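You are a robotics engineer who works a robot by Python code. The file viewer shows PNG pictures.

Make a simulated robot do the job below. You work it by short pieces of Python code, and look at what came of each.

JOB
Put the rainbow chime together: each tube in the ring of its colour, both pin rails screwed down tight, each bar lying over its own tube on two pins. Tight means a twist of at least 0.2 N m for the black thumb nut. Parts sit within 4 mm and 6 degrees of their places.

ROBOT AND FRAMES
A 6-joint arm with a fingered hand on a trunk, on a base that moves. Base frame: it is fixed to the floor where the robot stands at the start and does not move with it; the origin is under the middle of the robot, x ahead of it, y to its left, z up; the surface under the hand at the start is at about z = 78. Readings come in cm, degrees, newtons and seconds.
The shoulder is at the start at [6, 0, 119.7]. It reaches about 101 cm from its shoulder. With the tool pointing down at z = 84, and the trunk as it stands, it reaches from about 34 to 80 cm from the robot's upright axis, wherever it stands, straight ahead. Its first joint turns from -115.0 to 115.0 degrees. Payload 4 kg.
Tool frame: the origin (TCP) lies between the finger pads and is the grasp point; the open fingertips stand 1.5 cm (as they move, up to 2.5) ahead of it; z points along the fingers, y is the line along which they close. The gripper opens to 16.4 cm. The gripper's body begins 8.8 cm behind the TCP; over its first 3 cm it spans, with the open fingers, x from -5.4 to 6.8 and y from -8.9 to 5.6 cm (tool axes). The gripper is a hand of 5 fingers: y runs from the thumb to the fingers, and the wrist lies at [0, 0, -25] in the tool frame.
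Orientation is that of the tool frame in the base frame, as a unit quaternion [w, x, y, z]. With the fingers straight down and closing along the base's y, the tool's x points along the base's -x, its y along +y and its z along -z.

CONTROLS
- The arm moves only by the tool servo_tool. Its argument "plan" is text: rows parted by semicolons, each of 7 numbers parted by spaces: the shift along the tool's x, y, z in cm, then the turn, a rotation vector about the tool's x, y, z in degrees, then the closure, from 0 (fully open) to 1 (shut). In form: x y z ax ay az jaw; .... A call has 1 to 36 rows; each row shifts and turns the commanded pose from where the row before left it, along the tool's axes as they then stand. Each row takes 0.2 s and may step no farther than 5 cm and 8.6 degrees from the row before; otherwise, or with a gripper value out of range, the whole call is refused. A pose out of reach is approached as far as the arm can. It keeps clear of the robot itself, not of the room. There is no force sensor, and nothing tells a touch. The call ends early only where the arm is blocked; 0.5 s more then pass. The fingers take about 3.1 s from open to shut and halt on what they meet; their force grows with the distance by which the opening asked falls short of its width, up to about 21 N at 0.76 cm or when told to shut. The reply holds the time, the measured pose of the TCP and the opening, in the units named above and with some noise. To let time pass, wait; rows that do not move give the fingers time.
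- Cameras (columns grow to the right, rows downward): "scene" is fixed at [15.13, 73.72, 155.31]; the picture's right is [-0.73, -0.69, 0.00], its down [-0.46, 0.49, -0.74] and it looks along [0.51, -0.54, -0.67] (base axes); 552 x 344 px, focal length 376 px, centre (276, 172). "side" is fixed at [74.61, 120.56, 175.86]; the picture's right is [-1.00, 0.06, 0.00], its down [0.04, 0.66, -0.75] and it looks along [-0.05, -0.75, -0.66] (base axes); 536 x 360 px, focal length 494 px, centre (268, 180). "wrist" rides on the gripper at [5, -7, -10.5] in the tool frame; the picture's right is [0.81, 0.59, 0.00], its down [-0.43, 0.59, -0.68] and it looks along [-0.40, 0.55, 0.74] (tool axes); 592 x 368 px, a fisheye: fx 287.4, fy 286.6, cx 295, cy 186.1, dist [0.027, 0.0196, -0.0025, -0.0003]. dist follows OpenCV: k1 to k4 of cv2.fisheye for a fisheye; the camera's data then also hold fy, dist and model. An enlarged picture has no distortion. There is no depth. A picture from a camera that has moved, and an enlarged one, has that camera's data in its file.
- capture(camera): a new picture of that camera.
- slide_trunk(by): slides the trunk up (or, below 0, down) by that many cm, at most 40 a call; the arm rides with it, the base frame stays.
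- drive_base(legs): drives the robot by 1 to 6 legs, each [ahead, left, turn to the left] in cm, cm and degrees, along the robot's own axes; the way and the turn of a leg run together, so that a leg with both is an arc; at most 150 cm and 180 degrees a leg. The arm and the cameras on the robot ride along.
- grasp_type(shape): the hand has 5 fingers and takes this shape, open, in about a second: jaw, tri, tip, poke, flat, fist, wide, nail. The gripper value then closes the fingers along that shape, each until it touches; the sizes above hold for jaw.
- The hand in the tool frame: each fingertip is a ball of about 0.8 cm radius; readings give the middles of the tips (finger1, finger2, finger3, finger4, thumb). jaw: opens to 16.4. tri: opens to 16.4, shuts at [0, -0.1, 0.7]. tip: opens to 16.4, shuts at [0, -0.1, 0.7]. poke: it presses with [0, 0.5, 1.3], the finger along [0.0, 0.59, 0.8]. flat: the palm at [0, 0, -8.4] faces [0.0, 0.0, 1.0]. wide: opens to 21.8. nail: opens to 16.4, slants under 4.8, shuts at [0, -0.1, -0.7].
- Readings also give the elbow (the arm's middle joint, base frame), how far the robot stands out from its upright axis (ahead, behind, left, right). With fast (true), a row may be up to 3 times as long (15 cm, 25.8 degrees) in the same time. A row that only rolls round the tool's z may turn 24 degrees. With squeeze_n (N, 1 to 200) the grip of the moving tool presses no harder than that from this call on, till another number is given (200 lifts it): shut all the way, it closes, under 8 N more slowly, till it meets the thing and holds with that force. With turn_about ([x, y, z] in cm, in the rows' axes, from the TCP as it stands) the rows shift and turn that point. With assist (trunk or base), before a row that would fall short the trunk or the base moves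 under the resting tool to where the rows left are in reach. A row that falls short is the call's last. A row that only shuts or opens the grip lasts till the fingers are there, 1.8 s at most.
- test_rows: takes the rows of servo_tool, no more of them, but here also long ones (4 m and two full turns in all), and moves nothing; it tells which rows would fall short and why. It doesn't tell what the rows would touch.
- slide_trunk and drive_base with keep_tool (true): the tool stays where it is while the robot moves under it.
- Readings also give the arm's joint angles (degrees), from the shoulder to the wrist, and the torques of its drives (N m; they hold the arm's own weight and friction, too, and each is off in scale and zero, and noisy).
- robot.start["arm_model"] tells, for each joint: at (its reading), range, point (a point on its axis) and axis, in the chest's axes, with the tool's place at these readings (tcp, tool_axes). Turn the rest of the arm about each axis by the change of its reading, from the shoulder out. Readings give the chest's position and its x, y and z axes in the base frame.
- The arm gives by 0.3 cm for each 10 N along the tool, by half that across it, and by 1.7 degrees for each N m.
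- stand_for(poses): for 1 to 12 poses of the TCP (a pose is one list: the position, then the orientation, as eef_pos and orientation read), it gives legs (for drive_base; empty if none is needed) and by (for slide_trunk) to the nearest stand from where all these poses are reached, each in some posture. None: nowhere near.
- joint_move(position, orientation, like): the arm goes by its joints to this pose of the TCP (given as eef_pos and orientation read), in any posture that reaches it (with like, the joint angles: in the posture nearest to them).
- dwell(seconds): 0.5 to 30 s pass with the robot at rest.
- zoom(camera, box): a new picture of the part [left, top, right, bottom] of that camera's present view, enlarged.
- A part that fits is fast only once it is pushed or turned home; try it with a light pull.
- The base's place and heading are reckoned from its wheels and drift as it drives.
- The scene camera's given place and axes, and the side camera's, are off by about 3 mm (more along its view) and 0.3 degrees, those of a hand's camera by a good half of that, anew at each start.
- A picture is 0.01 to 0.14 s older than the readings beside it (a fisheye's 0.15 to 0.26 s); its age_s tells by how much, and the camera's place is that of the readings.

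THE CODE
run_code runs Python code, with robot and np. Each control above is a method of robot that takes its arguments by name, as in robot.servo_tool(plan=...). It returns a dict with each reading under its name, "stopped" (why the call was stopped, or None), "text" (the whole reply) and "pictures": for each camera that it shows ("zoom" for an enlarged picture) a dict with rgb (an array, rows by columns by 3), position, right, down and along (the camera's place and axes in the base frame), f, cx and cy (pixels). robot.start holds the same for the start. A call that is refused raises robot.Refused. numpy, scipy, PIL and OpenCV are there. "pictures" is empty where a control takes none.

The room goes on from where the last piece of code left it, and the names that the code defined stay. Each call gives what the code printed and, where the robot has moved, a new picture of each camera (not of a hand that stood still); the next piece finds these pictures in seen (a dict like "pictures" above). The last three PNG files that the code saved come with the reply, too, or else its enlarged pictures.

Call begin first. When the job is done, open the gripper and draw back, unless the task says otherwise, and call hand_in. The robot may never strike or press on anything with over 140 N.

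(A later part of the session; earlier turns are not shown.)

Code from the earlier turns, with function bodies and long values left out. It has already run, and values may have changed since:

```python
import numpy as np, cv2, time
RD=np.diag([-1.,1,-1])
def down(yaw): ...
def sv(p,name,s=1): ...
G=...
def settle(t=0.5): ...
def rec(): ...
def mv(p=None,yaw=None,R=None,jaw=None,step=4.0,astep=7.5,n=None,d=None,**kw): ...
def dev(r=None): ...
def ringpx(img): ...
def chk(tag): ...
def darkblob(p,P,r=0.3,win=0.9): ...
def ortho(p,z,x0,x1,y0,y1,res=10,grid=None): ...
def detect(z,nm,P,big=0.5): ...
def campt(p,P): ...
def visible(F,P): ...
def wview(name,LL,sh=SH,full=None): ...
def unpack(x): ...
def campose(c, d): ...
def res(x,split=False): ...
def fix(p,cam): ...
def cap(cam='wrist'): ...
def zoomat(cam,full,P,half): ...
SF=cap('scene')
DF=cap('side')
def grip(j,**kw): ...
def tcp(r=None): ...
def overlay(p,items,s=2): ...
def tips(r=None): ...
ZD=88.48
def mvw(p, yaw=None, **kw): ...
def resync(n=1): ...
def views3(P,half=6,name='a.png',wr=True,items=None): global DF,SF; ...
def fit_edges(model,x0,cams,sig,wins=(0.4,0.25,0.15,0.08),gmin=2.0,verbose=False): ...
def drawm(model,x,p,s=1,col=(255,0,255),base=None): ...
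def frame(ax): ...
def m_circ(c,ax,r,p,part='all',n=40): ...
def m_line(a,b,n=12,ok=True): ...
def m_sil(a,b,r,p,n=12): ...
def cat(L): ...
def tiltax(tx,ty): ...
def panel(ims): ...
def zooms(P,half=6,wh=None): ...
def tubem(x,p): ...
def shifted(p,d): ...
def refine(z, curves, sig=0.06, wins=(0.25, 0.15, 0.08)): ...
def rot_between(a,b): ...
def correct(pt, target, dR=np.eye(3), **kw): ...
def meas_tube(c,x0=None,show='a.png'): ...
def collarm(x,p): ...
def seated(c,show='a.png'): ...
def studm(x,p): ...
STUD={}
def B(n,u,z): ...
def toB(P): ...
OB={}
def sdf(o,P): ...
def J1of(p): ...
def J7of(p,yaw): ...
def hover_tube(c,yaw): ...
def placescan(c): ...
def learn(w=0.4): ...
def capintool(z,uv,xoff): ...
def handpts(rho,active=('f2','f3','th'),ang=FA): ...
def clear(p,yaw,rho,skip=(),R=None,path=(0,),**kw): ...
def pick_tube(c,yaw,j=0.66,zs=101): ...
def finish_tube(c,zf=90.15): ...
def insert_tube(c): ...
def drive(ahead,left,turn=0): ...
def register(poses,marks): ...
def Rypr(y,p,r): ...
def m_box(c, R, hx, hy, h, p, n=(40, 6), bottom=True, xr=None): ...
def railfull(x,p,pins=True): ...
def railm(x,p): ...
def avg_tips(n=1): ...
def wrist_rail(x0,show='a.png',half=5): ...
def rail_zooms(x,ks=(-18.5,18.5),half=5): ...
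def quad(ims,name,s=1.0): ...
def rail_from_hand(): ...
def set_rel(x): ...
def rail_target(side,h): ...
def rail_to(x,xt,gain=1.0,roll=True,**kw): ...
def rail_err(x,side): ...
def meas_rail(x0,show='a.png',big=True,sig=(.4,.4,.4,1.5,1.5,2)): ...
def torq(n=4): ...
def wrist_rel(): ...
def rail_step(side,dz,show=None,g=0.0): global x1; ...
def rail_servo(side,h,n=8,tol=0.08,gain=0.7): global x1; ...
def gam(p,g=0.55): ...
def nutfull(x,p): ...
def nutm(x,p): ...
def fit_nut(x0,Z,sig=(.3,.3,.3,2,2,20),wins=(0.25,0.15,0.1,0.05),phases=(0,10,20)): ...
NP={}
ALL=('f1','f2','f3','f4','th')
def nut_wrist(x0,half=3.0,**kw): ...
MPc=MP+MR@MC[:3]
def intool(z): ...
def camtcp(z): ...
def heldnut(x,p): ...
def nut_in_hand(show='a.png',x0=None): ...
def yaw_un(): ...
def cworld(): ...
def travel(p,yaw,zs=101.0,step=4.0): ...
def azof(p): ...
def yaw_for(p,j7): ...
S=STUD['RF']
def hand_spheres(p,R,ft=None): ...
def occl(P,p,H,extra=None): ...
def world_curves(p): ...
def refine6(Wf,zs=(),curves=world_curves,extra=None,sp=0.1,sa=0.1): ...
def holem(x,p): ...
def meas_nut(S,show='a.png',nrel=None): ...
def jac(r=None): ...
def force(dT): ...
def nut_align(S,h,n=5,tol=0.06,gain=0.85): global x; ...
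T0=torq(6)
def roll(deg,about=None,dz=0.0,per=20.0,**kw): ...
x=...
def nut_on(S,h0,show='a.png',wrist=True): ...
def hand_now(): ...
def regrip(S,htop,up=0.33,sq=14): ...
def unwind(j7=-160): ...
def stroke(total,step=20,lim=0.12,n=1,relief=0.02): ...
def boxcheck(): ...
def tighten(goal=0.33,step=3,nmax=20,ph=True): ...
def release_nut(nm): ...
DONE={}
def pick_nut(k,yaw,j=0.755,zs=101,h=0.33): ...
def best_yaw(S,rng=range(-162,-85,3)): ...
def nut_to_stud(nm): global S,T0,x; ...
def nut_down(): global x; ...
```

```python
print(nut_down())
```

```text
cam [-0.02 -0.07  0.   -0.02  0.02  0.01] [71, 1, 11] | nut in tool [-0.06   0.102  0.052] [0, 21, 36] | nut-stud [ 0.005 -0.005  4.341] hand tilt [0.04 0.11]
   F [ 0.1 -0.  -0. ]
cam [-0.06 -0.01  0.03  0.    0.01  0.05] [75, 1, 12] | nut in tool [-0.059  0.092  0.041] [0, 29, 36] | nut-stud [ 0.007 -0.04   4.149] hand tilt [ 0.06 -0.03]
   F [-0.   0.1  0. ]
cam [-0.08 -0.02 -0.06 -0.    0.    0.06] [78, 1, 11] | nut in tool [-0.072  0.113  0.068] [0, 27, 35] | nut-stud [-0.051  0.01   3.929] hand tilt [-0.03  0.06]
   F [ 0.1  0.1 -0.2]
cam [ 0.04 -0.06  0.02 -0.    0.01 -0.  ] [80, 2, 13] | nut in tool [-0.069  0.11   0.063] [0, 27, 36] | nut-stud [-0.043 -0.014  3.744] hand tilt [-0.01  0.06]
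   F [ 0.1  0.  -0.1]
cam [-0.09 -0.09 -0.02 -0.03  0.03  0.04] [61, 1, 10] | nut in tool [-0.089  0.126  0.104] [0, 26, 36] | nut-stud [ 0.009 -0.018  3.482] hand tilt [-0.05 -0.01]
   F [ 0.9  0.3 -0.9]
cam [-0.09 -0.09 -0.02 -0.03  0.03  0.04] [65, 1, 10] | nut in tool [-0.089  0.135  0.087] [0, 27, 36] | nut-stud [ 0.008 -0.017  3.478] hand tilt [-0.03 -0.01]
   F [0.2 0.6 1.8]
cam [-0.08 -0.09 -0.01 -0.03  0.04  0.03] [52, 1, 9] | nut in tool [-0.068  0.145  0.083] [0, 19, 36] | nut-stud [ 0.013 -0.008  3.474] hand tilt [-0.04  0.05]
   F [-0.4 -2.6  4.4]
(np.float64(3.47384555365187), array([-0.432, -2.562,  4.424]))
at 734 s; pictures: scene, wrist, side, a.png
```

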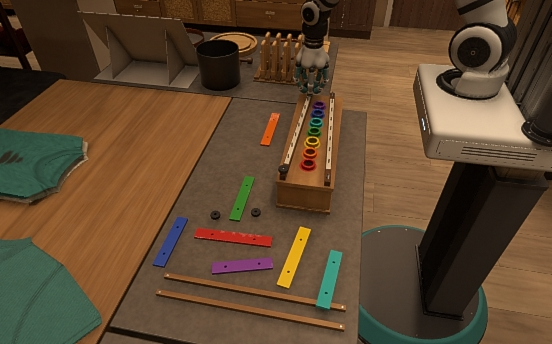

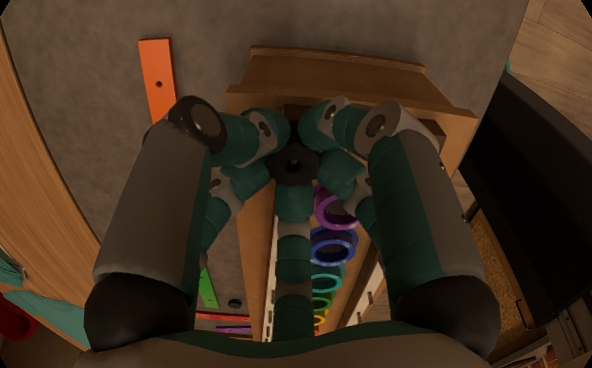

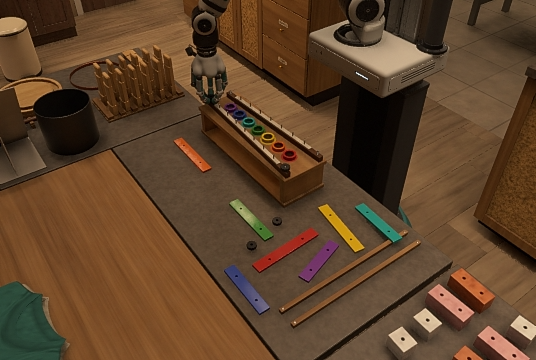

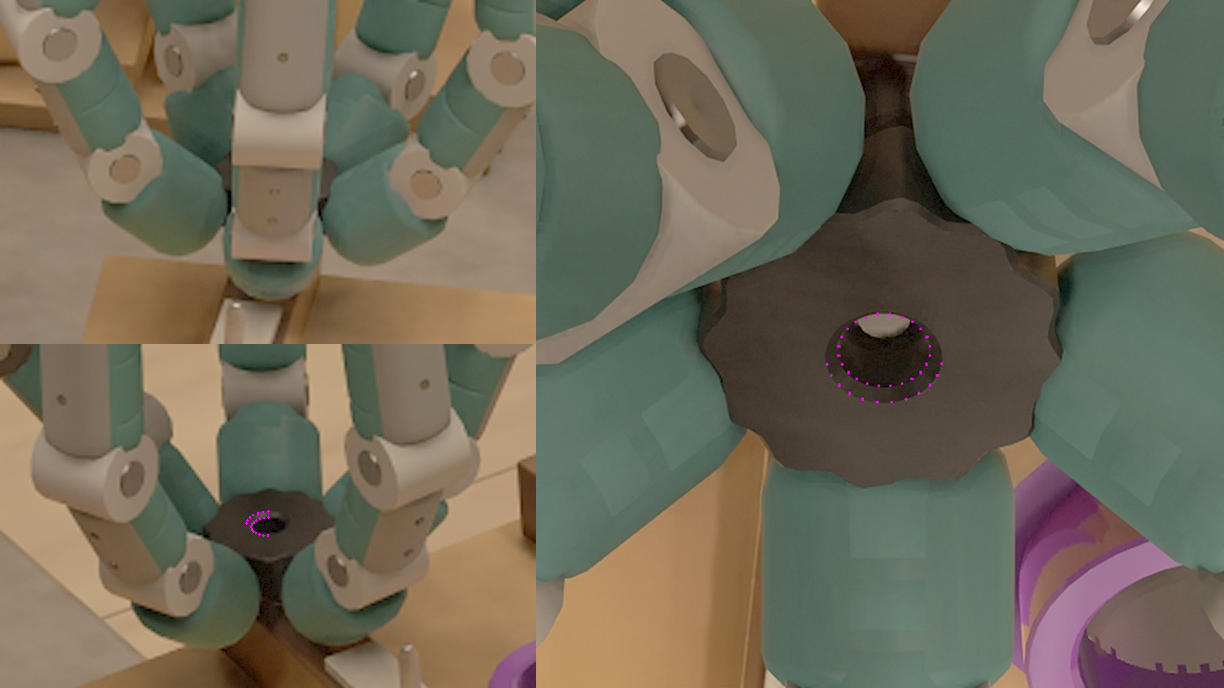

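```python
def stroke(total,step=20,lim=0.12,n=1,relief=0.02,keepz=0,quiet=True):
    done=0; t7=0; mx=0; log=[]
    while done<total-1e-6 and G.last['joint angles'][6]+step<168:
        roll(step,G.about); done+=step; T=torq(n); t7=(T-G.T0)[6]; F=force(T-G.T0); mx=max(mx,np.linalg.norm(F)); log.append(round(float(t7),2))
        if abs(t7)>lim or np.linalg.norm(F)>12: break
        if done<=keepz: F[2]-=2.5
        if np.linalg.norm(F)>2.5: mv(d=np.clip(relief*F,-.12,.12))
    print(' stroke',done,'J7',G.last['joint angles'][6],'T7',log,'max F %.1f'%mx)
    assert mx<12
    return done,t7
def free_strokes():
    G.T0=T0; G.about=np.array([G.nrel[0],G.nrel[1]-0.04,0]); h=3.47
    d,t7=stroke(320,40,keepz=160)
    for k in range(2):
        assert abs(t7)<0.12
        unwind(); xs=nut_on(S,h-0.09); h2=xs[2]-S[2]; assert h2<h-0.04, 'no advance'; h=h2
        regrip(S,h,sq=16); d,t7=stroke(320,40)
    if abs(t7)<0.12:
        unwind(); xs=nut_on(S,h-0.09); return xs[2]-S[2]
hh=free_strokes()
```

```text
stroke 320 J7 161.3 T7 [0.02, 0.01, 0.01, -0.01, 0.01, 0.02, 0.02, 0.04] max F 5.8
nut-stud [-0.014 -0.019  3.345] tilt [-0.714  0.813] phase 12.2 [94, 119, 125]
hand-target [-0.11 -0.03 -0.03] T0 [ -0.38 -17.42  -0.13  -6.02  -0.09   0.07   0.08]
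closed 2.11 F [ 2.5  0.1 -1.9] T7 -0.017 about [-0.02  0.    0.  ]
 stroke 320 J7 159.9 T7 [0.03, 0.02, 0.03, 0.04, -0.01, 0.01, -0.07, 0.01] max F 4.7
nut-stud [-0.012 -0.023  3.258] tilt [-1.1    0.923] phase 22.8 [92, 120, 118]
hand-target [ 0.01 -0.01  0.07] T0 [ -0.4  -17.44  -0.16  -6.01  -0.09   0.08   0.08]
closed 2.21 F [ 1.7 -0.6 -1.4] T7 -0.012 about [0.02 0.11 0.  ]
 stroke 320 J7 160.7 T7 [0.02, -0.01, -0.01, 0.0, 0.01, 0.02, -0.02, 0.02] max F 3.5
nut-stud [-0.018 -0.018  3.174] tilt [-1.023  0.361] phase 4.9 [80, 119, 124]
at 811 s; pictures: scene, wrist, side, a.png
```

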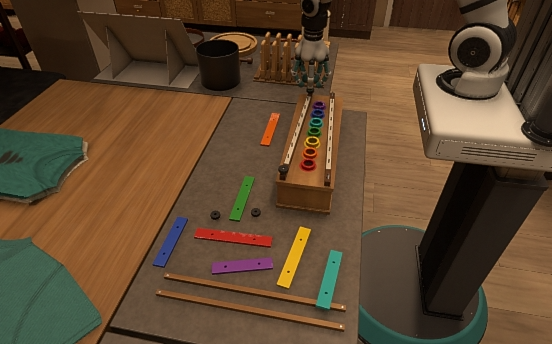

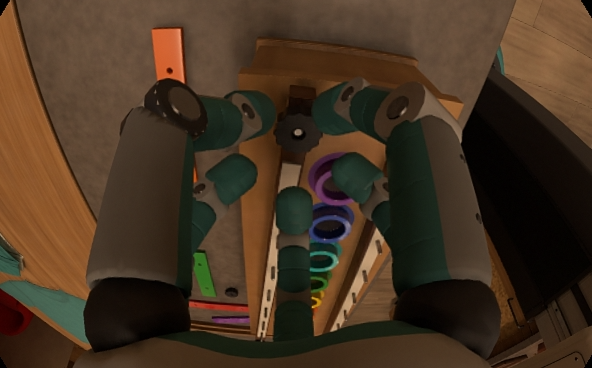

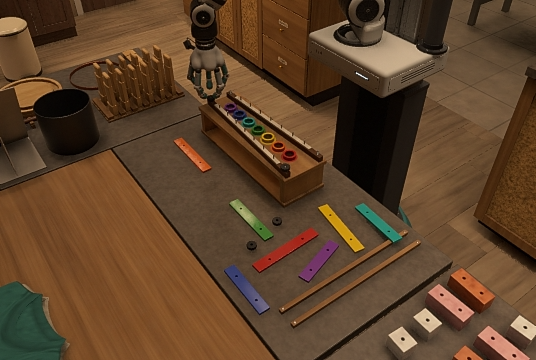

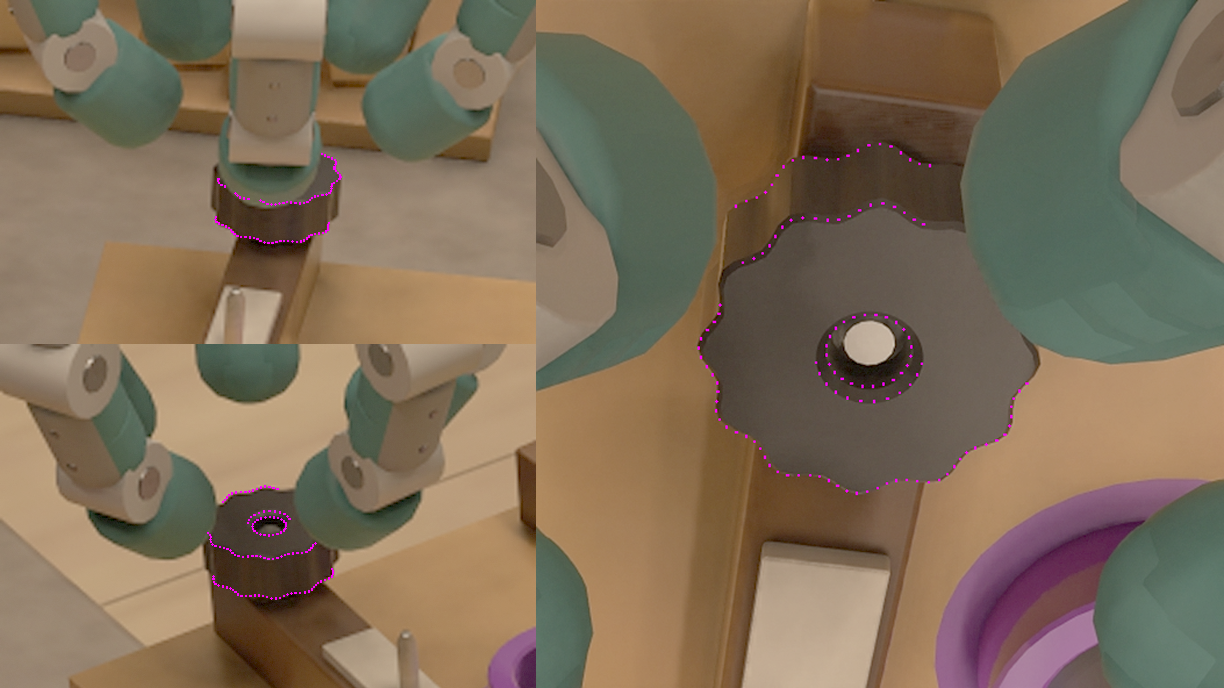

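```python
def final_tighten(h):
    regrip(S,h,sq=21); d,t7=stroke(300,15,lim=0.11,n=2)
    hist=tighten(goal=0.315,step=6,nmax=22); T=torq(6); print('held torque %.3f'%(T-G.T0)[6]); sv(cap(),'a.png'); return (T-G.T0)[6]
TQ={'RF':0.33}
TQ['PF']=final_tighten(hh)
```

```text
hand-target [-0.03 -0.01  0.06] T0 [ -0.34 -17.36  -0.1   -6.01  -0.08   0.07   0.08]
closed 2.22 F [-0.  -0.9 -0. ] T7 0.030 about [0.01 0.07 0.  ]
 stroke 180 J7 19.7 T7 [0.01, 0.0, 0.01, 0.01, -0.01, 0.01, 0.01, 0.02, 0.05, 0.06, 0.1, 0.15] max F 3.4
 J7 25.6 T7 0.180 F [ 0.4  0.8 -0.8] yawlag 0.37 phase in hand 24.3
 J7 31.5 T7 0.207 F [ 0.2  0.4 -0.8] yawlag 0.27 phase in hand 25.1
 J7 37.4 T7 0.227 F [ 0.2  0.3 -0.6] yawlag 0.47 phase in hand 24.9
 J7 43.2 T7 0.255 F [-0.1  0.1 -0.7] yawlag 0.32 phase in hand 25.6
 J7 49.4 T7 0.265 F [ 0.3  0.3 -0.8] yawlag 0.38 phase in hand 26.1
 J7 55.6 T7 0.295 F [ 0.4  0.2 -0.9] yawlag 0.40 phase in hand 26.8
 J7 61.1 T7 0.317 F [-0.1 -0.5 -0.3] yawlag 0.60 phase in hand 26.7
held torque 0.323
at 863 s; pictures: scene, wrist, side, a.png
```

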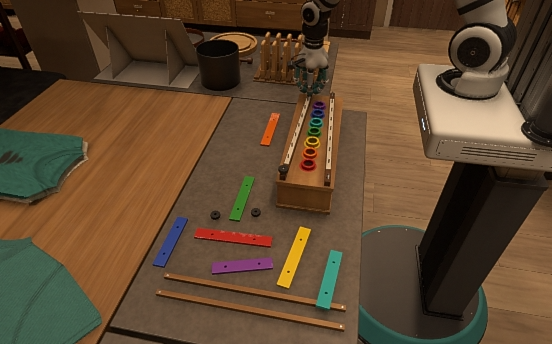

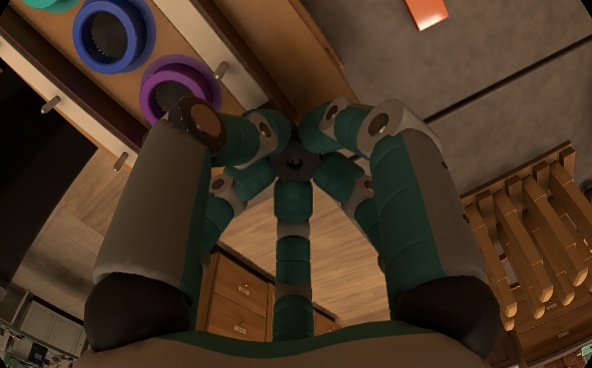

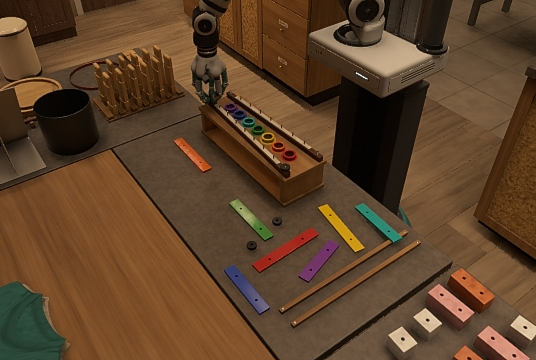

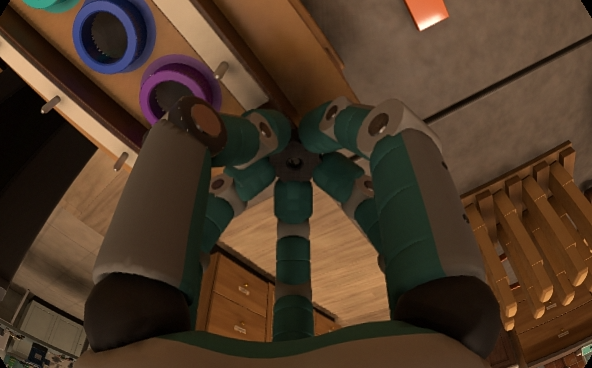

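```python
DONE['PF']=release_nut('PF'); mv(d=(0,0,5)); learn()
def clear(p,yaw,rho,skip=(),R=None,path=(0,),only=None,**kw):
    R=down(yaw) if R is None else R; best=(99,'','')
    hp=handpts(rho,**kw); A=np.radians([-18,54,126,198,270]); hp['palm']=np.c_[3.6*np.cos(A),3.6*np.sin(A),np.full(5,-11.0)]
    for f,pts in hp.items():
        P=np.concatenate([p+pts@R.T+[0,0,h] for h in path])
        for k,o in OB.items():
            if k in skip or (only and not only(k)): continue
            d=sdf(o,P).min()-(1.03 if f not in('cam','palm') else 2.2)
            if d<best[0]: best=(float(round(d,2)),f,k)
    return best
for k in (1,2):
    P=NP[k][:3]+[0,0,0.35]; print(k,toB(P))
    for y in range(-78,-6,6):
        print('  ',y,clear(P,y,[2.0,2.7],skip=['nut%d'%k],active=ALL,only=lambda k:k.startswith('bar')),clear(P,y,[2.0,2.7],skip=['nut%d'%k],active=ALL,path=(0,1,2,3,4,5,6,8),only=lambda k:not k.startswith('bar')))
```

```text
after release T7 -0.007
nut-stud [-0.014 -0.006  3.136] tilt [-0.747  0.316] phase 1.4 [138, 158, 112]
box [array([0.02, 0.  ]), [29, 29], array([-0.  , -0.01]), [20, 14]]
1 [22.897 28.727 -8.677]
   -78 (0.38, 'th', 'bar_green') (6.09, 'f4', 'nut2')
   -72 (0.19, 'th', 'bar_green') (5.86, 'th', 'nut2')
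   -66 (0.09, 'th', 'bar_green') (5.57, 'th', 'nut2')
   -60 (0.06, 'th', 'bar_green') (5.33, 'th', 'nut2')
   -54 (0.06, 'th', 'bar_green') (5.15, 'th', 'nut2')
   -48 (0.09, 'th', 'bar_green') (5.03, 'th', 'nut2')
   -42 (0.15, 'th', 'bar_green') (4.98, 'th', 'nut2')
   -36 (0.23, 'th', 'bar_green') (5.01, 'th', 'nut2')
   -30 (0.35, 'th', 'bar_green') (5.11, 'th', 'nut2')
   -24 (0.49, 'th', 'bar_green') (5.28, 'th', 'nut2')
   -18 (0.66, 'th', 'bar_green') (5.5, 'th', 'nut2')
   -12 (0.61, 'f1', 'bar_green') (5.02, 'cam', 'box')
2 [12.387 25.782 -8.684]
   -78 (-0.04, 'f2', 'bar_green') (0.45, 'f4', 'box')
   -72 (0.05, 'f2', 'bar_green') (0.92, 'f4', 'box')
   -66 (0.16, 'f2', 'bar_green') (1.43, 'f4', 'box')
   -60 (0.3, 'f2', 'bar_green') (1.96, 'f4', 'box')
   -54 (0.28, 'f3', 'bar_green') (1.84, 'palm', 'box')
   -48 (0.14, 'f3', 'bar_green') (1.3, 'th', 'box')
   -42 (0.03, 'f3', 'bar_green') (0.73, 'th', 'box')
   -36 (-0.05, 'f3', 'bar_green') (0.18, 'th', 'box')
   -30 (-0.1, 'f3', 'bar_green') (-0.35, 'th', 'box')
   -24 (-0.12, 'f3', 'bar_green') (-0.66, 'th', 'box')
   -18 (-0.12, 'f3', 'bar_green') (-0.36, 'th', 'box')
   -12 (-0.09, 'f3', 'bar_green') (0.02, 'th', 'box')
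at 869 s; pictures: scene, wrist, side, b.png
```

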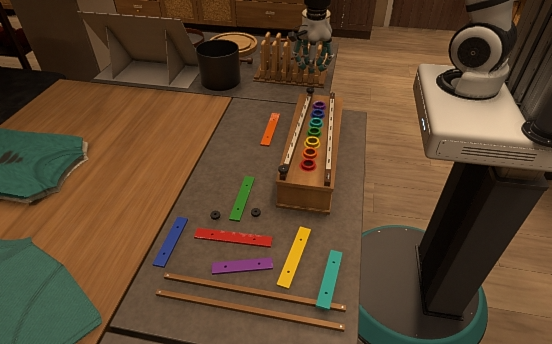

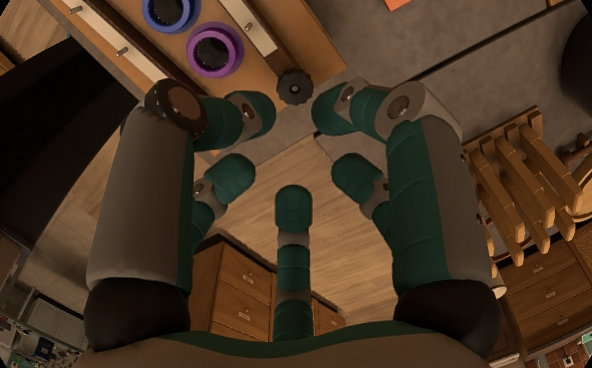

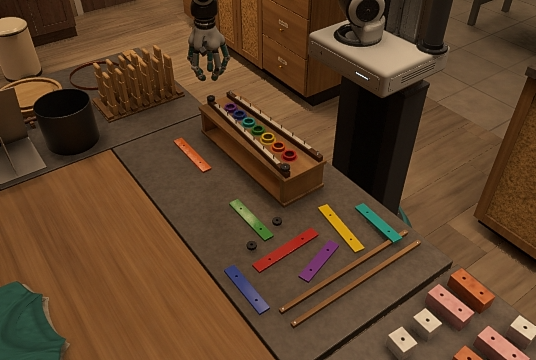

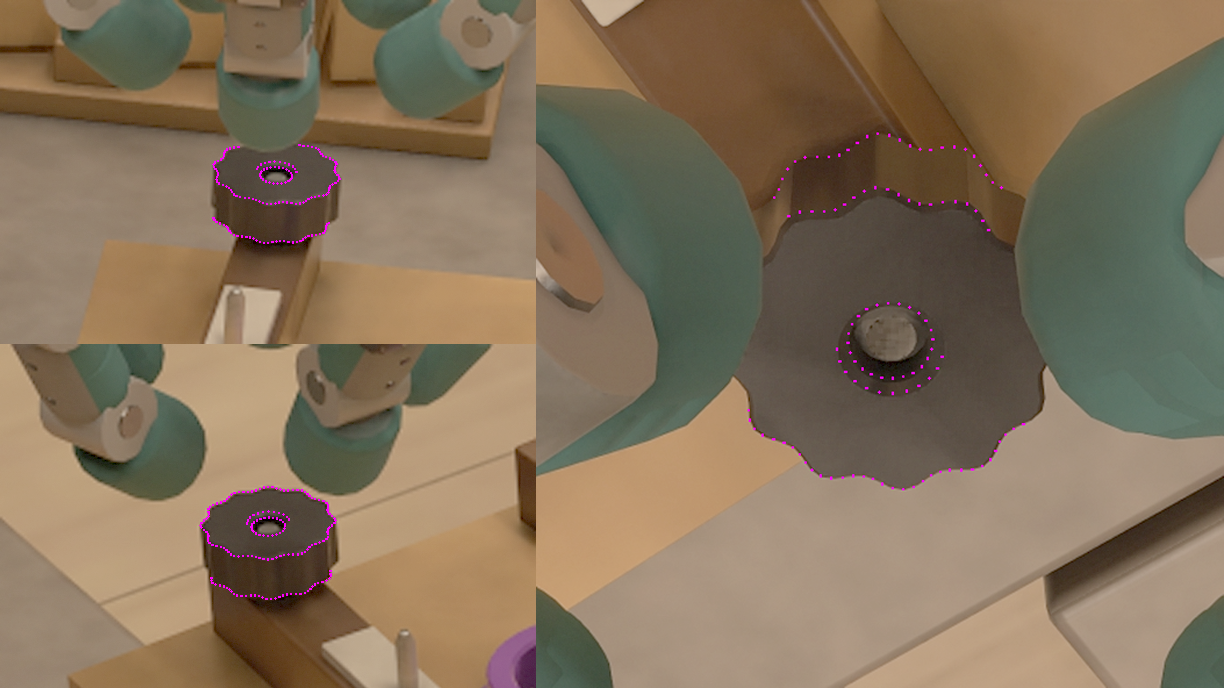

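```python
pick_nut(1,-16,j=0.765)
print(nut_to_stud('RN'))
```

```text
seen-expected [-0.034 -0.081  0.017] [151] dev [0.324 0.063 0.647]
down [0.091 0.078 0.194] F [ 0.1  0.  -0.4]
width 2.16 [[1.63, -0.54, 0.66], [1.02, 1.51, 0.7], [-1.07, 1.47, 0.7], [-1.67, -0.58, 0.55], [0.05, -1.93, 0.64]]
in hand [-0.038  0.034 -0.09   1.028  2.503  8.027] 100
[0.033 0.041 0.1  ]
yaw choice (23.849999999999998, -147, np.float64(121.73000384865641), [15, 16])
cam [ 0.    0.03 -0.01 -0.    0.    0.02] [99, 9, 70] | nut in tool [0.037 0.002 0.101] [13, 16, 36] | nut-stud [-0.119  0.136  6.009] hand tilt [-0.04  0.13]
cam [-0.11  0.09 -0.01  0.03  0.04  0.01] [83, 2, 36] | nut in tool [-0.     0.041  0.167] [14, 15, 36] | nut-stud [-0.018  0.095  4.702] hand tilt [-0.05  0.01]
cam [-0.03 -0.06 -0.04 -0.01  0.02  0.01] [84, 1, 42] | nut in tool [0.003 0.039 0.172] [13, 15, 36] | nut-stud [-0.09   0.003  4.587] hand tilt [-0.14 -0.03]
cam [-0.11  0.01  0.06 -0.01  0.04  0.  ] [81, 1, 38] | nut in tool [0.02  0.034 0.124] [14, 15, 35] | nut-stud [ 0.061 -0.046  4.579] hand tilt [-0.11 -0.02]
cam [-0.11  0.01  0.06 -0.    0.04  0.01] [80, 1, 37] | nut in tool [0.026 0.033 0.124] [14, 15, 35] | nut-stud [ 0.061 -0.054  4.58 ] hand tilt [-0.12 -0.03]
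cam [ 0.06  0.04 -0.07  0.01 -0.02  0.  ] [83, 2, 43] | nut in tool [0.036 0.055 0.138] [15, 15, 35] | nut-stud [-0.081 -0.082  4.609] hand tilt [-0.05  0.06]
cam [-0.11  0.06  0.    0.02  0.04  0.01] [78, 1, 35] | nut in tool [0.03  0.062 0.147] [15, 15, 35] | nut-stud [0.079 0.051 4.522] hand tilt [-0.09 -0.03]
cam [-0.14  0.01 -0.04 -0.    0.03 -0.02] [84, 2, 45] | nut in tool [0.02  0.059 0.167] [14, 15, 34] | nut-stud [-0.061  0.046  4.652] hand tilt [-0.16 -0.02]
False
at 901 s; pictures: scene, wrist, side, a.png
```

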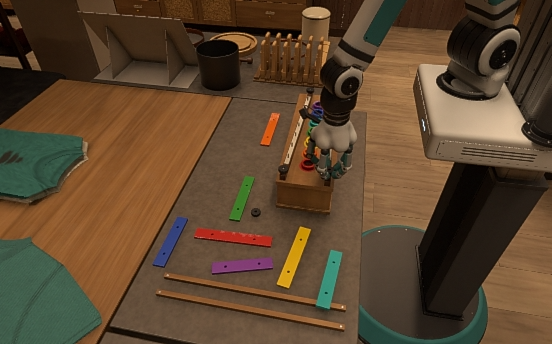

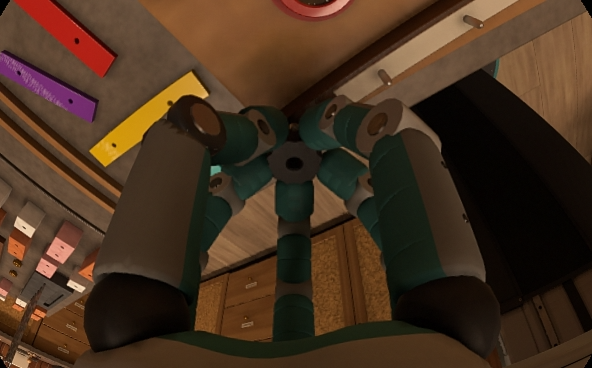

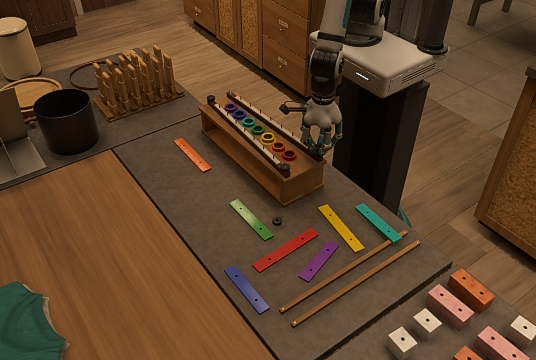

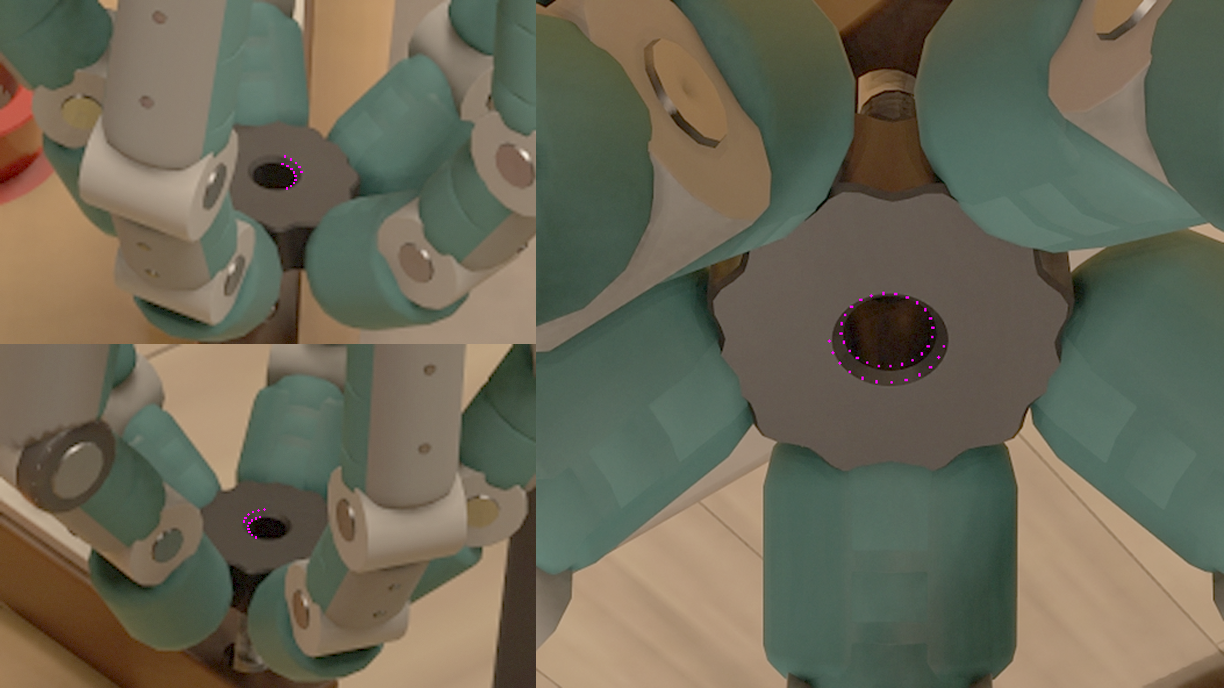

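```python
h,F=nut_down(); print(h,F)
if abs(h-3.475)<0.07: hh=free_strokes()
```

```text
cam [-0.03  0.05 -0.06  0.02  0.01  0.01] [82, 1, 38] | nut in tool [0.029 0.063 0.156] [15, 13, 36] | nut-stud [ 0.019 -0.049  4.462] hand tilt [-0.1   0.05]
   F [ 0.   0.  -0.1]
cam [-0.1   0.07 -0.    0.02  0.03  0.01] [80, 1, 36] | nut in tool [0.031 0.044 0.139] [15, 14, 34] | nut-stud [ 0.03  -0.074  4.258] hand tilt [-0.14  0.02]
   F [ 0.1  0.  -0.2]
cam [-0.08  0.06 -0.08  0.03  0.03  0.01] [80, 1, 33] | nut in tool [0.029 0.041 0.131] [12, 12, 35] | nut-stud [0.066 0.06  4.111] hand tilt [-0.07 -0.  ]
   F [ 0.   0.1 -0.4]
cam [-0.12 -0.02  0.05 -0.01  0.04  0.01] [78, 0, 37] | nut in tool [ 0.098 -0.013  0.009] [9, 7, 31] | nut-stud [ 0.102 -0.024  3.958] hand tilt [-0.07 -0.02]
   F [-0.5 -0.1 -0.3]
cam [-0.06  0.   -0.02  0.    0.02 -0.  ] [79, 1, 39] | nut in tool [ 0.081 -0.001  0.035] [10, 2, 32] | nut-stud [-0.039 -0.025  3.783] hand tilt [-0.05 -0.06]
   F [0.3 0.  0. ]
cam [-0.07  0.08 -0.05  0.03  0.03  0.02] [77, 0, 27] | nut in tool [0.066 0.012 0.045] [11, 2, 33] | nut-stud [-0.01  -0.004  3.466] hand tilt [-0.21 -0.1 ]
   F [-1.1 -0.  -1.1]
cam [-0.07  0.08 -0.05  0.03  0.03  0.02] [76, 0, 29] | nut in tool [ 0.066 -0.003  0.023] [10, 3, 35] | nut-stud [-0.004 -0.001  3.472] hand tilt [-0.23 -0.12]
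   F [-0.6  0.6  1.4]
cam [-0.07  0.08 -0.05  0.03  0.03  0.01] [77, 0, 29] | nut in tool [ 0.068 -0.002 -0.009] [10, 4, 34] | nut-stud [-0.    -0.001  3.475] hand tilt [-0.27 -0.14]
   F [-0.5  0.6  4.2]
3.474938206333306 [-0.497  0.557  4.178]
 stroke 280 J7 132.8 T7 [0.02, -0.0, 0.04, 0.04, 0.06, -0.0, 0.01] max F 4.5
nut-stud [0.005 0.005 3.372] tilt [-1.202 -0.3  ] phase 1.5 [49, 114, 130]
hand-target [-0.06  0.   -0.02] T0 [ -0.44 -13.32  -0.12  -5.05  -0.08   0.07   0.08]
closed 2.07 F [ 0.3  0.9 -0.4] T7 0.020 about [0.07 0.06 0.  ]
 stroke 320 J7 160.5 T7 [-0.01, -0.04, -0.03, -0.03, -0.01, -0.03, -0.01, 0.03] max F 3.5
nut-stud [ 0.009 -0.022  3.272] tilt [-1.336 -0.94 ] phase 12.1 [47, 115, 115]
hand-target [ 0.04 -0.03 -0.06] T0 [ -0.32 -13.41  -0.06  -5.01  -0.09   0.07   0.08]
closed 2.08 F [-0.3 -0.1 -2.1] T7 0.002 about [-0.02  0.11  0.  ]
 stroke 320 J7 160.3 T7 [0.02, 0.03, -0.03, 0.02, -0.04, 0.03, 0.01, 0.02] max F 6.4
nut-stud [0.    0.006 3.202] tilt [-1.1   -0.586] phase 22.8 [54, 114, 119]
at 989 s; pictures: scene, wrist, side, a.png
```

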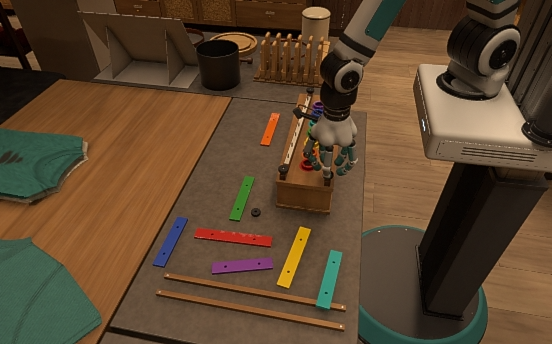

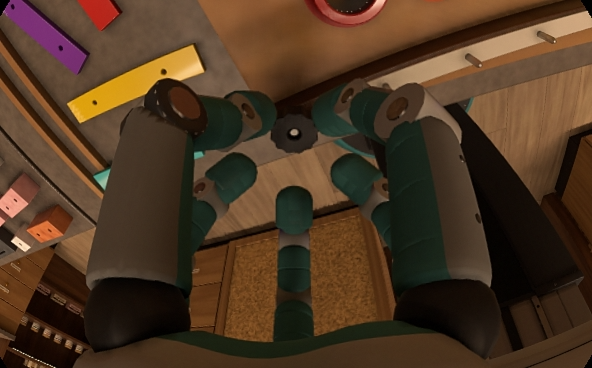

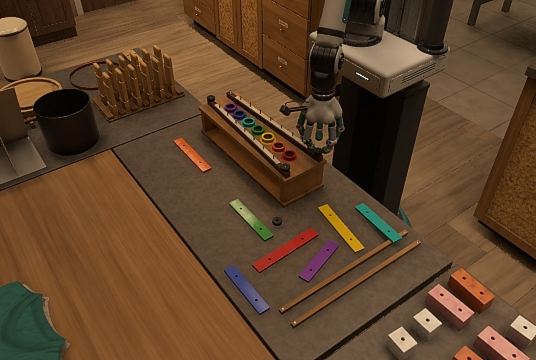

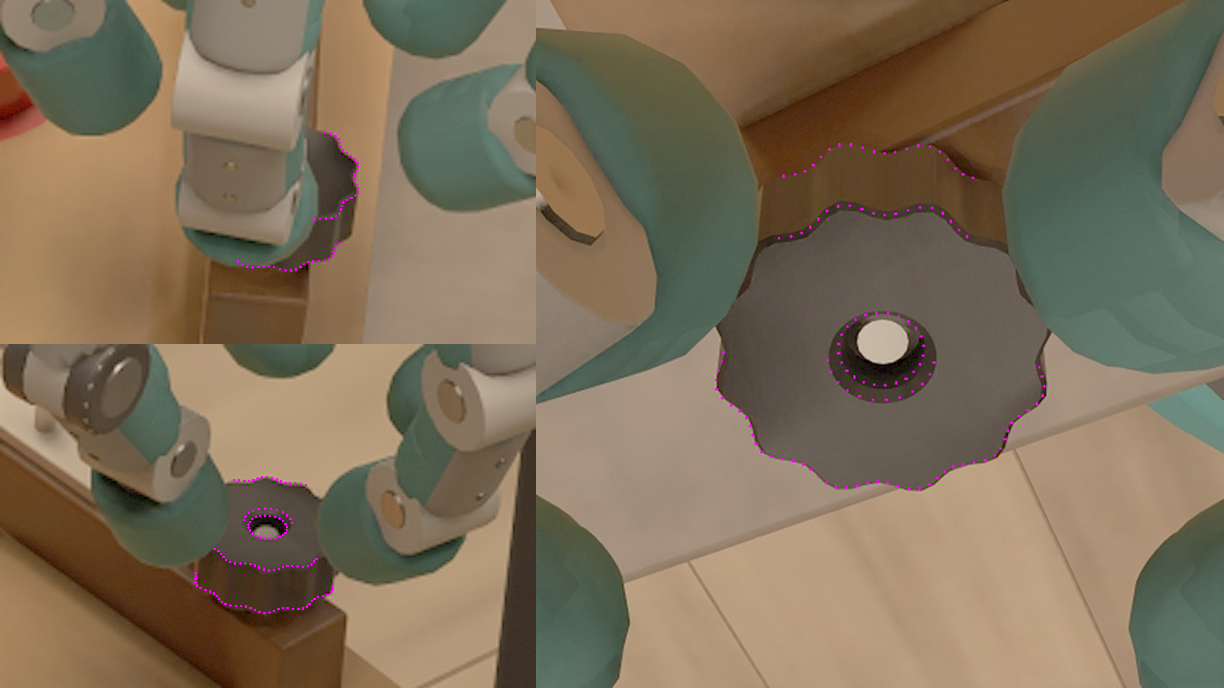

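```python
TQ['RN']=final_tighten(hh)
if TQ['RN']>0.29:
    DONE['RN']=release_nut('RN'); mv(d=(0,0,5)); learn()
    grip(0.765); P=NP[2][:3]; travel(P+[0,0,12],-57); settle(); learn(); print(toB(tcp()[0]),toB(P))
```

```text
hand-target [ 0.06 -0.08  0.04] T0 [ -0.33 -13.38  -0.11  -5.05  -0.08   0.07   0.08]
closed 2.12 F [ 1.3 -0.6 -1.2] T7 -0.035 about [-0.07  0.08  0.  ]
 stroke 210 J7 49.8 T7 [-0.01, 0.04, -0.01, 0.04, 0.05, 0.03, -0.01, 0.0, 0.05, 0.04, 0.07, 0.07, 0.09, 0.14] max F 5.3
 J7 55.9 T7 0.175 F [-1.9 -1.1 -0.5] yawlag 0.06 phase in hand 8.9
 J7 61.1 T7 0.193 F [-3.1 -2.3 -0.6] yawlag 0.06 phase in hand 8.7
 J7 67.3 T7 0.198 F [ 0.9 -3.4 -0.3] yawlag 0.22 phase in hand 9.0
 J7 73.2 T7 0.232 F [-4.6  0.9 -0.7] yawlag 0.38 phase in hand 14.5
 J7 79.9 T7 0.220 F [ 0.3  0.8 -0.2] yawlag 0.18 phase in hand 9.3
 J7 85.7 T7 0.270 F [ 0.2  1.1 -0.4] yawlag 0.52 phase in hand 13.1
 J7 91.4 T7 0.293 F [-0.2  1.4 -0.5] yawlag 0.73 phase in hand 2.2
 J7 97.4 T7 0.310 F [-2.2  3.1 -0.7] yawlag 0.46 phase in hand 15.9
 J7 104.0 T7 0.332 F [ 0.7  0.6 -0.4] yawlag 0.57 phase in hand 12.0
held torque 0.342
after release T7 0.000
nut-stud [ 0.028 -0.012  3.11 ] tilt [0.042 0.663] phase 7.1 [111, 108, 123]
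box [array([0.03, 0.01]), [25, 29], array([ 0.  , -0.01]), [15, 15]]
[12.289 25.718  2.867] [12.387 25.782 -9.034]
at 1065 s; pictures: scene, wrist, side, a.png, b.png
```

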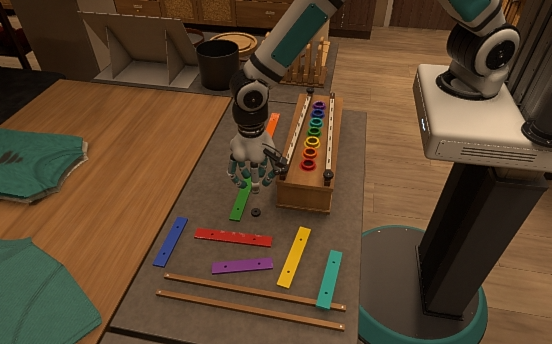

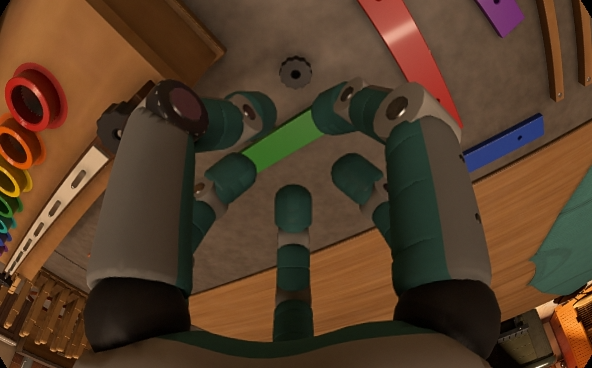

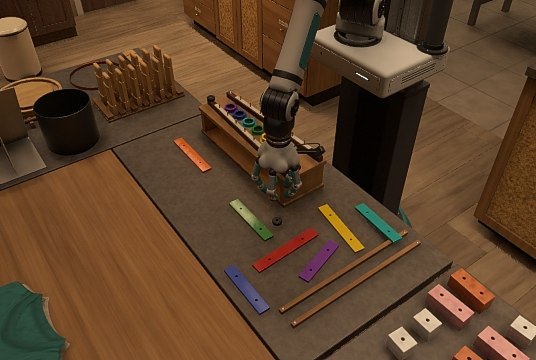

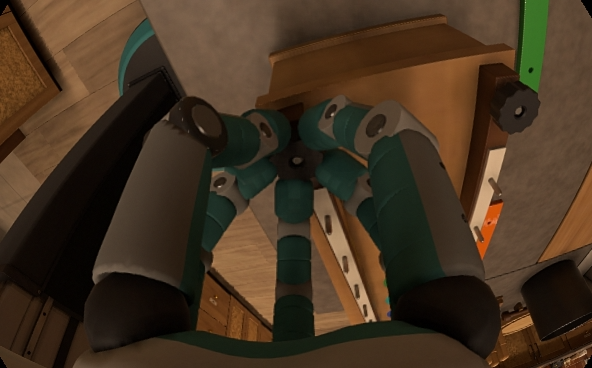

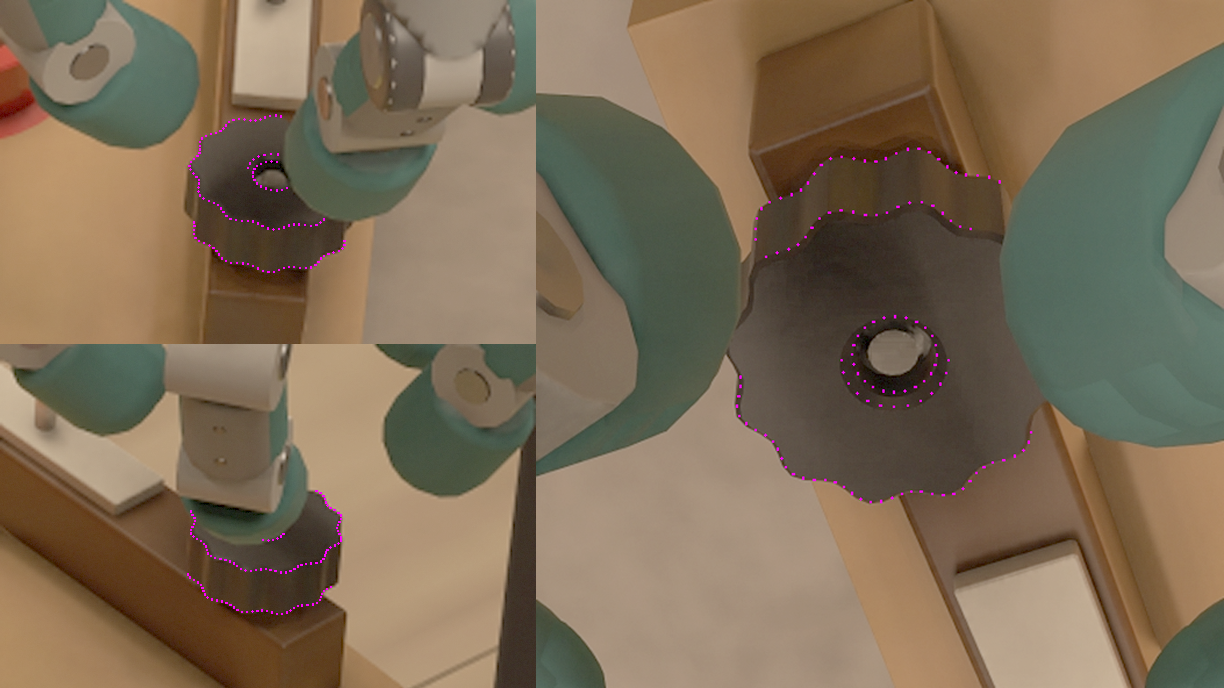

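```python
T0=torq(2)
for hgt in (9,6,3):
    mvw(P+[0,0,hgt],step=1.5); T=torq(1); print(hgt,force(T-T0).round(1),dev()[0]-G.off); T0=T
pick_nut(2,-57,j=0.765,zs=82,h=0.38)
mv(d=(0,0,12),step=2)
print(nut_to_stud('PN'))
```

```text
9 [ 0.1  0.1 -0.7] [ 0.112 -0.047 -0.059]
6 [ 0.1  0.1 -0.4] [ 0.142 -0.017 -0.149]
3 [ 0.   0.2 -0.6] [ 0.062  0.153 -0.209]
seen-expected [-0.099 -0.046 -0.007] [150] dev [0.228 0.198 0.34 ]
down [-0.077 -0.177  0.401] F [ 0.   0.2 -0.6]
width 2.03 [[1.66, -0.61, 0.65], [1.09, 1.54, 0.52], [-1.26, 1.62, 0.66], [-1.75, -0.51, 0.61], [0.0, -1.76, 0.73]]
in hand [ 0.015  0.218 -0.397  0.101 -1.078 23.575] 100
[0.122 0.029 0.1  ]
yaw choice (17.759999999999998, -114, np.float64(23.18827418175539), [12, 12])
cam [ 0.01 -0.1  -0.   -0.03  0.03  0.05] [103, 21, 34] | nut in tool [ 0.137  0.033 -0.008] [11, 6, 36] | nut-stud [-0.075 -0.17   6.161] hand tilt [0.1  0.16]
cam [-0.01 -0.11  0.01 -0.02  0.01  0.  ] [92, 0, 15] | nut in tool [ 0.219 -0.049 -0.168] [6, 5, 29] | nut-stud [-0.057 -0.07   4.784] hand tilt [0.03 0.23]
cam [-0.   -0.04 -0.02 -0.03  0.   -0.02] [96, 2, 15] | nut in tool [ 0.219 -0.058 -0.234] [1, 5, 36] | nut-stud [-0.128 -0.036  4.758] hand tilt [0.05 0.12]
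cam [-0.04 -0.09 -0.03 -0.05  0.01  0.06] [103, 4, 16] | nut in tool [ 0.172  0.034 -0.189] [0, 0, 30] | nut-stud [0.027 0.103 4.636] hand tilt [-0.    0.13]
cam [ 0.03 -0.06  0.02 -0.03 -0.02  0.08] [100, 1, 15] | nut in tool [ 0.124  0.084 -0.156] [1, 1, 28] | nut-stud [0.022 0.095 4.614] hand tilt [0.02 0.23]
cam [ 0.01 -0.04 -0.11 -0.07 -0.01 -0.04] [91, 3, 14] | nut in tool [ 0.126  0.059 -0.109] [0, 8, 26] | nut-stud [-0.059 -0.043  4.48 ] hand tilt [0.06 0.17]
cam [-0.   -0.04 -0.11 -0.05 -0.   -0.04] [82, 2, 11] | nut in tool [ 0.145  0.036 -0.107] [0, 8, 26] | nut-stud [-0.031 -0.042  4.529] hand tilt [0.08 0.16]
True
at 1094 s; pictures: scene, wrist, side, a.png
```

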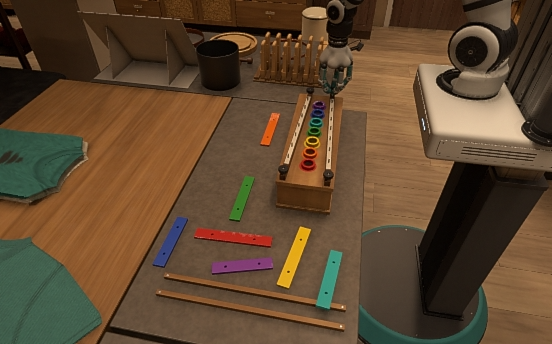

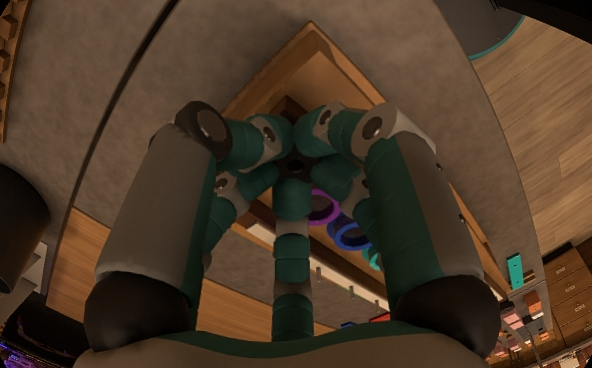

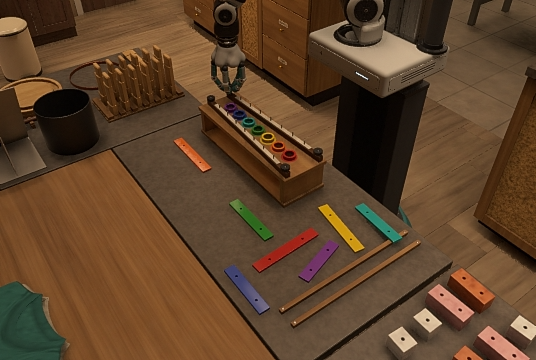

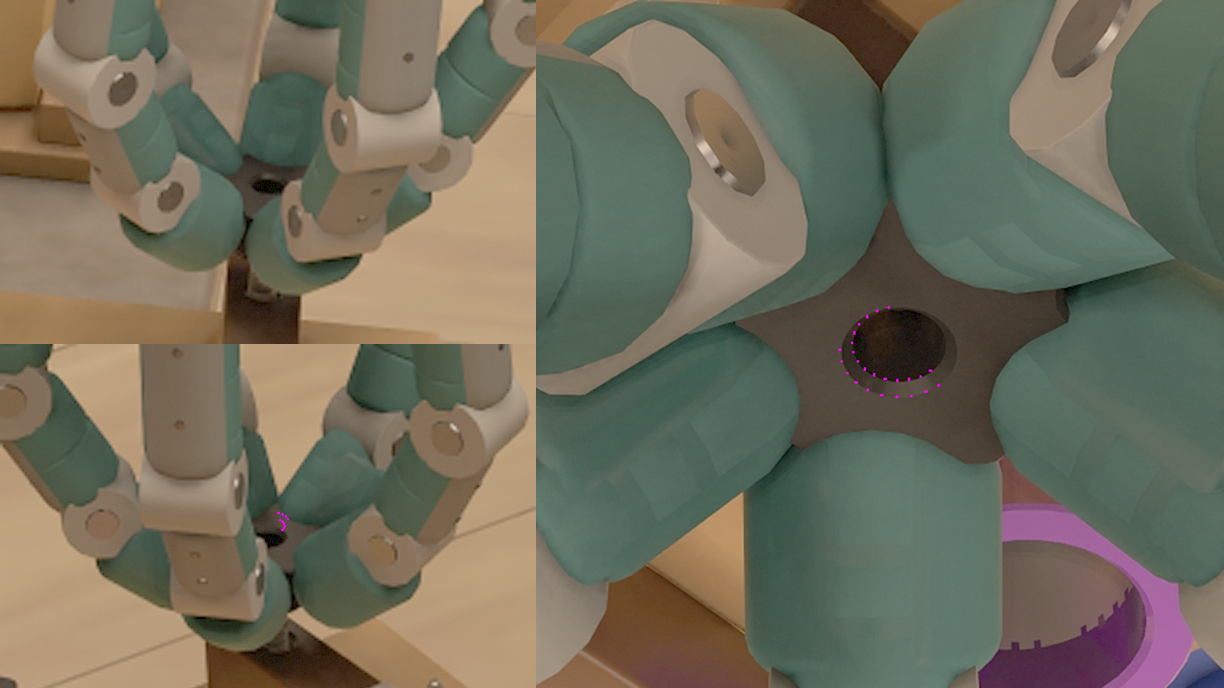

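```python
print(G.last['gripper_width'],G.last['fingertips'])
def meas_nut(S,show='a.png',nrel=None,dzs=(0,)):
    Wf=cap(); p,R=camtcp(Wf); zw=zoomat('wrist',Wf,p,2.4); zs=zoomat('wrist',Wf,S+[0,0,2.5],5)
    (Wf,zw,zs),d,qq=refine6(Wf,[zw,zs],extra=(p[None]-[0,0,0.7],[1.5])); p,R=camtcp(Wf); H=hand_spheres(p,R); H=(H[0],H[1]*0.8,H[2],H[3])
    n0=(G.nrel if nrel is None else nrel); c0=p+R@n0
    Z=[gam(zoomat('scene',SF,c0,2.5),.5),gam(zoomat('side',DF,c0,2.5),.5),gam(zw,.5)]
    def mdl(x,z):
        P,T,ok=holem(x,z); return P,T,ok&~occl(P,z,H)
    best=None
    for dz in dzs:
        v=n0-MPc; c0=p+R@(n0+v*dz/v[2])
        x,q=fit_edges(mdl,c0,Z,[.15,.15,.15],(0.2,0.15,0.1,0.05),gmin=1.0); s=sum(a for a,b in q)
        if best is None or s>best[0]: best=(s,x,q)
    s,x,q=best
    if show: sv(panel([drawm(mdl,x,z) for z in Z]),show)
    print('cam',d.round(2),qq,'| nut in tool',R.T@(x-p),[a for a,b in q],'| nut-stud',x-S)
    return x,p,R,q
x,p,R,q=meas_nut(S,dzs=(0,0.15,0.3,0.45,0.6))
```

```text
1.91 [[1.38, -0.52, 0.47], [0.83, 1.3, 0.58], [-1.08, 1.26, 0.43], [-1.37, -0.46, 0.56], [-0.02, -1.4, 0.48]]
cam [-0.04 -0.12 -0.01 -0.05 -0.01  0.05] [84, 1, 13] | nut in tool [0.016 0.19  0.114] [15, 15, 37] | nut-stud [0.04  0.161 4.304]
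at 1094 s; pictures: a.png
```

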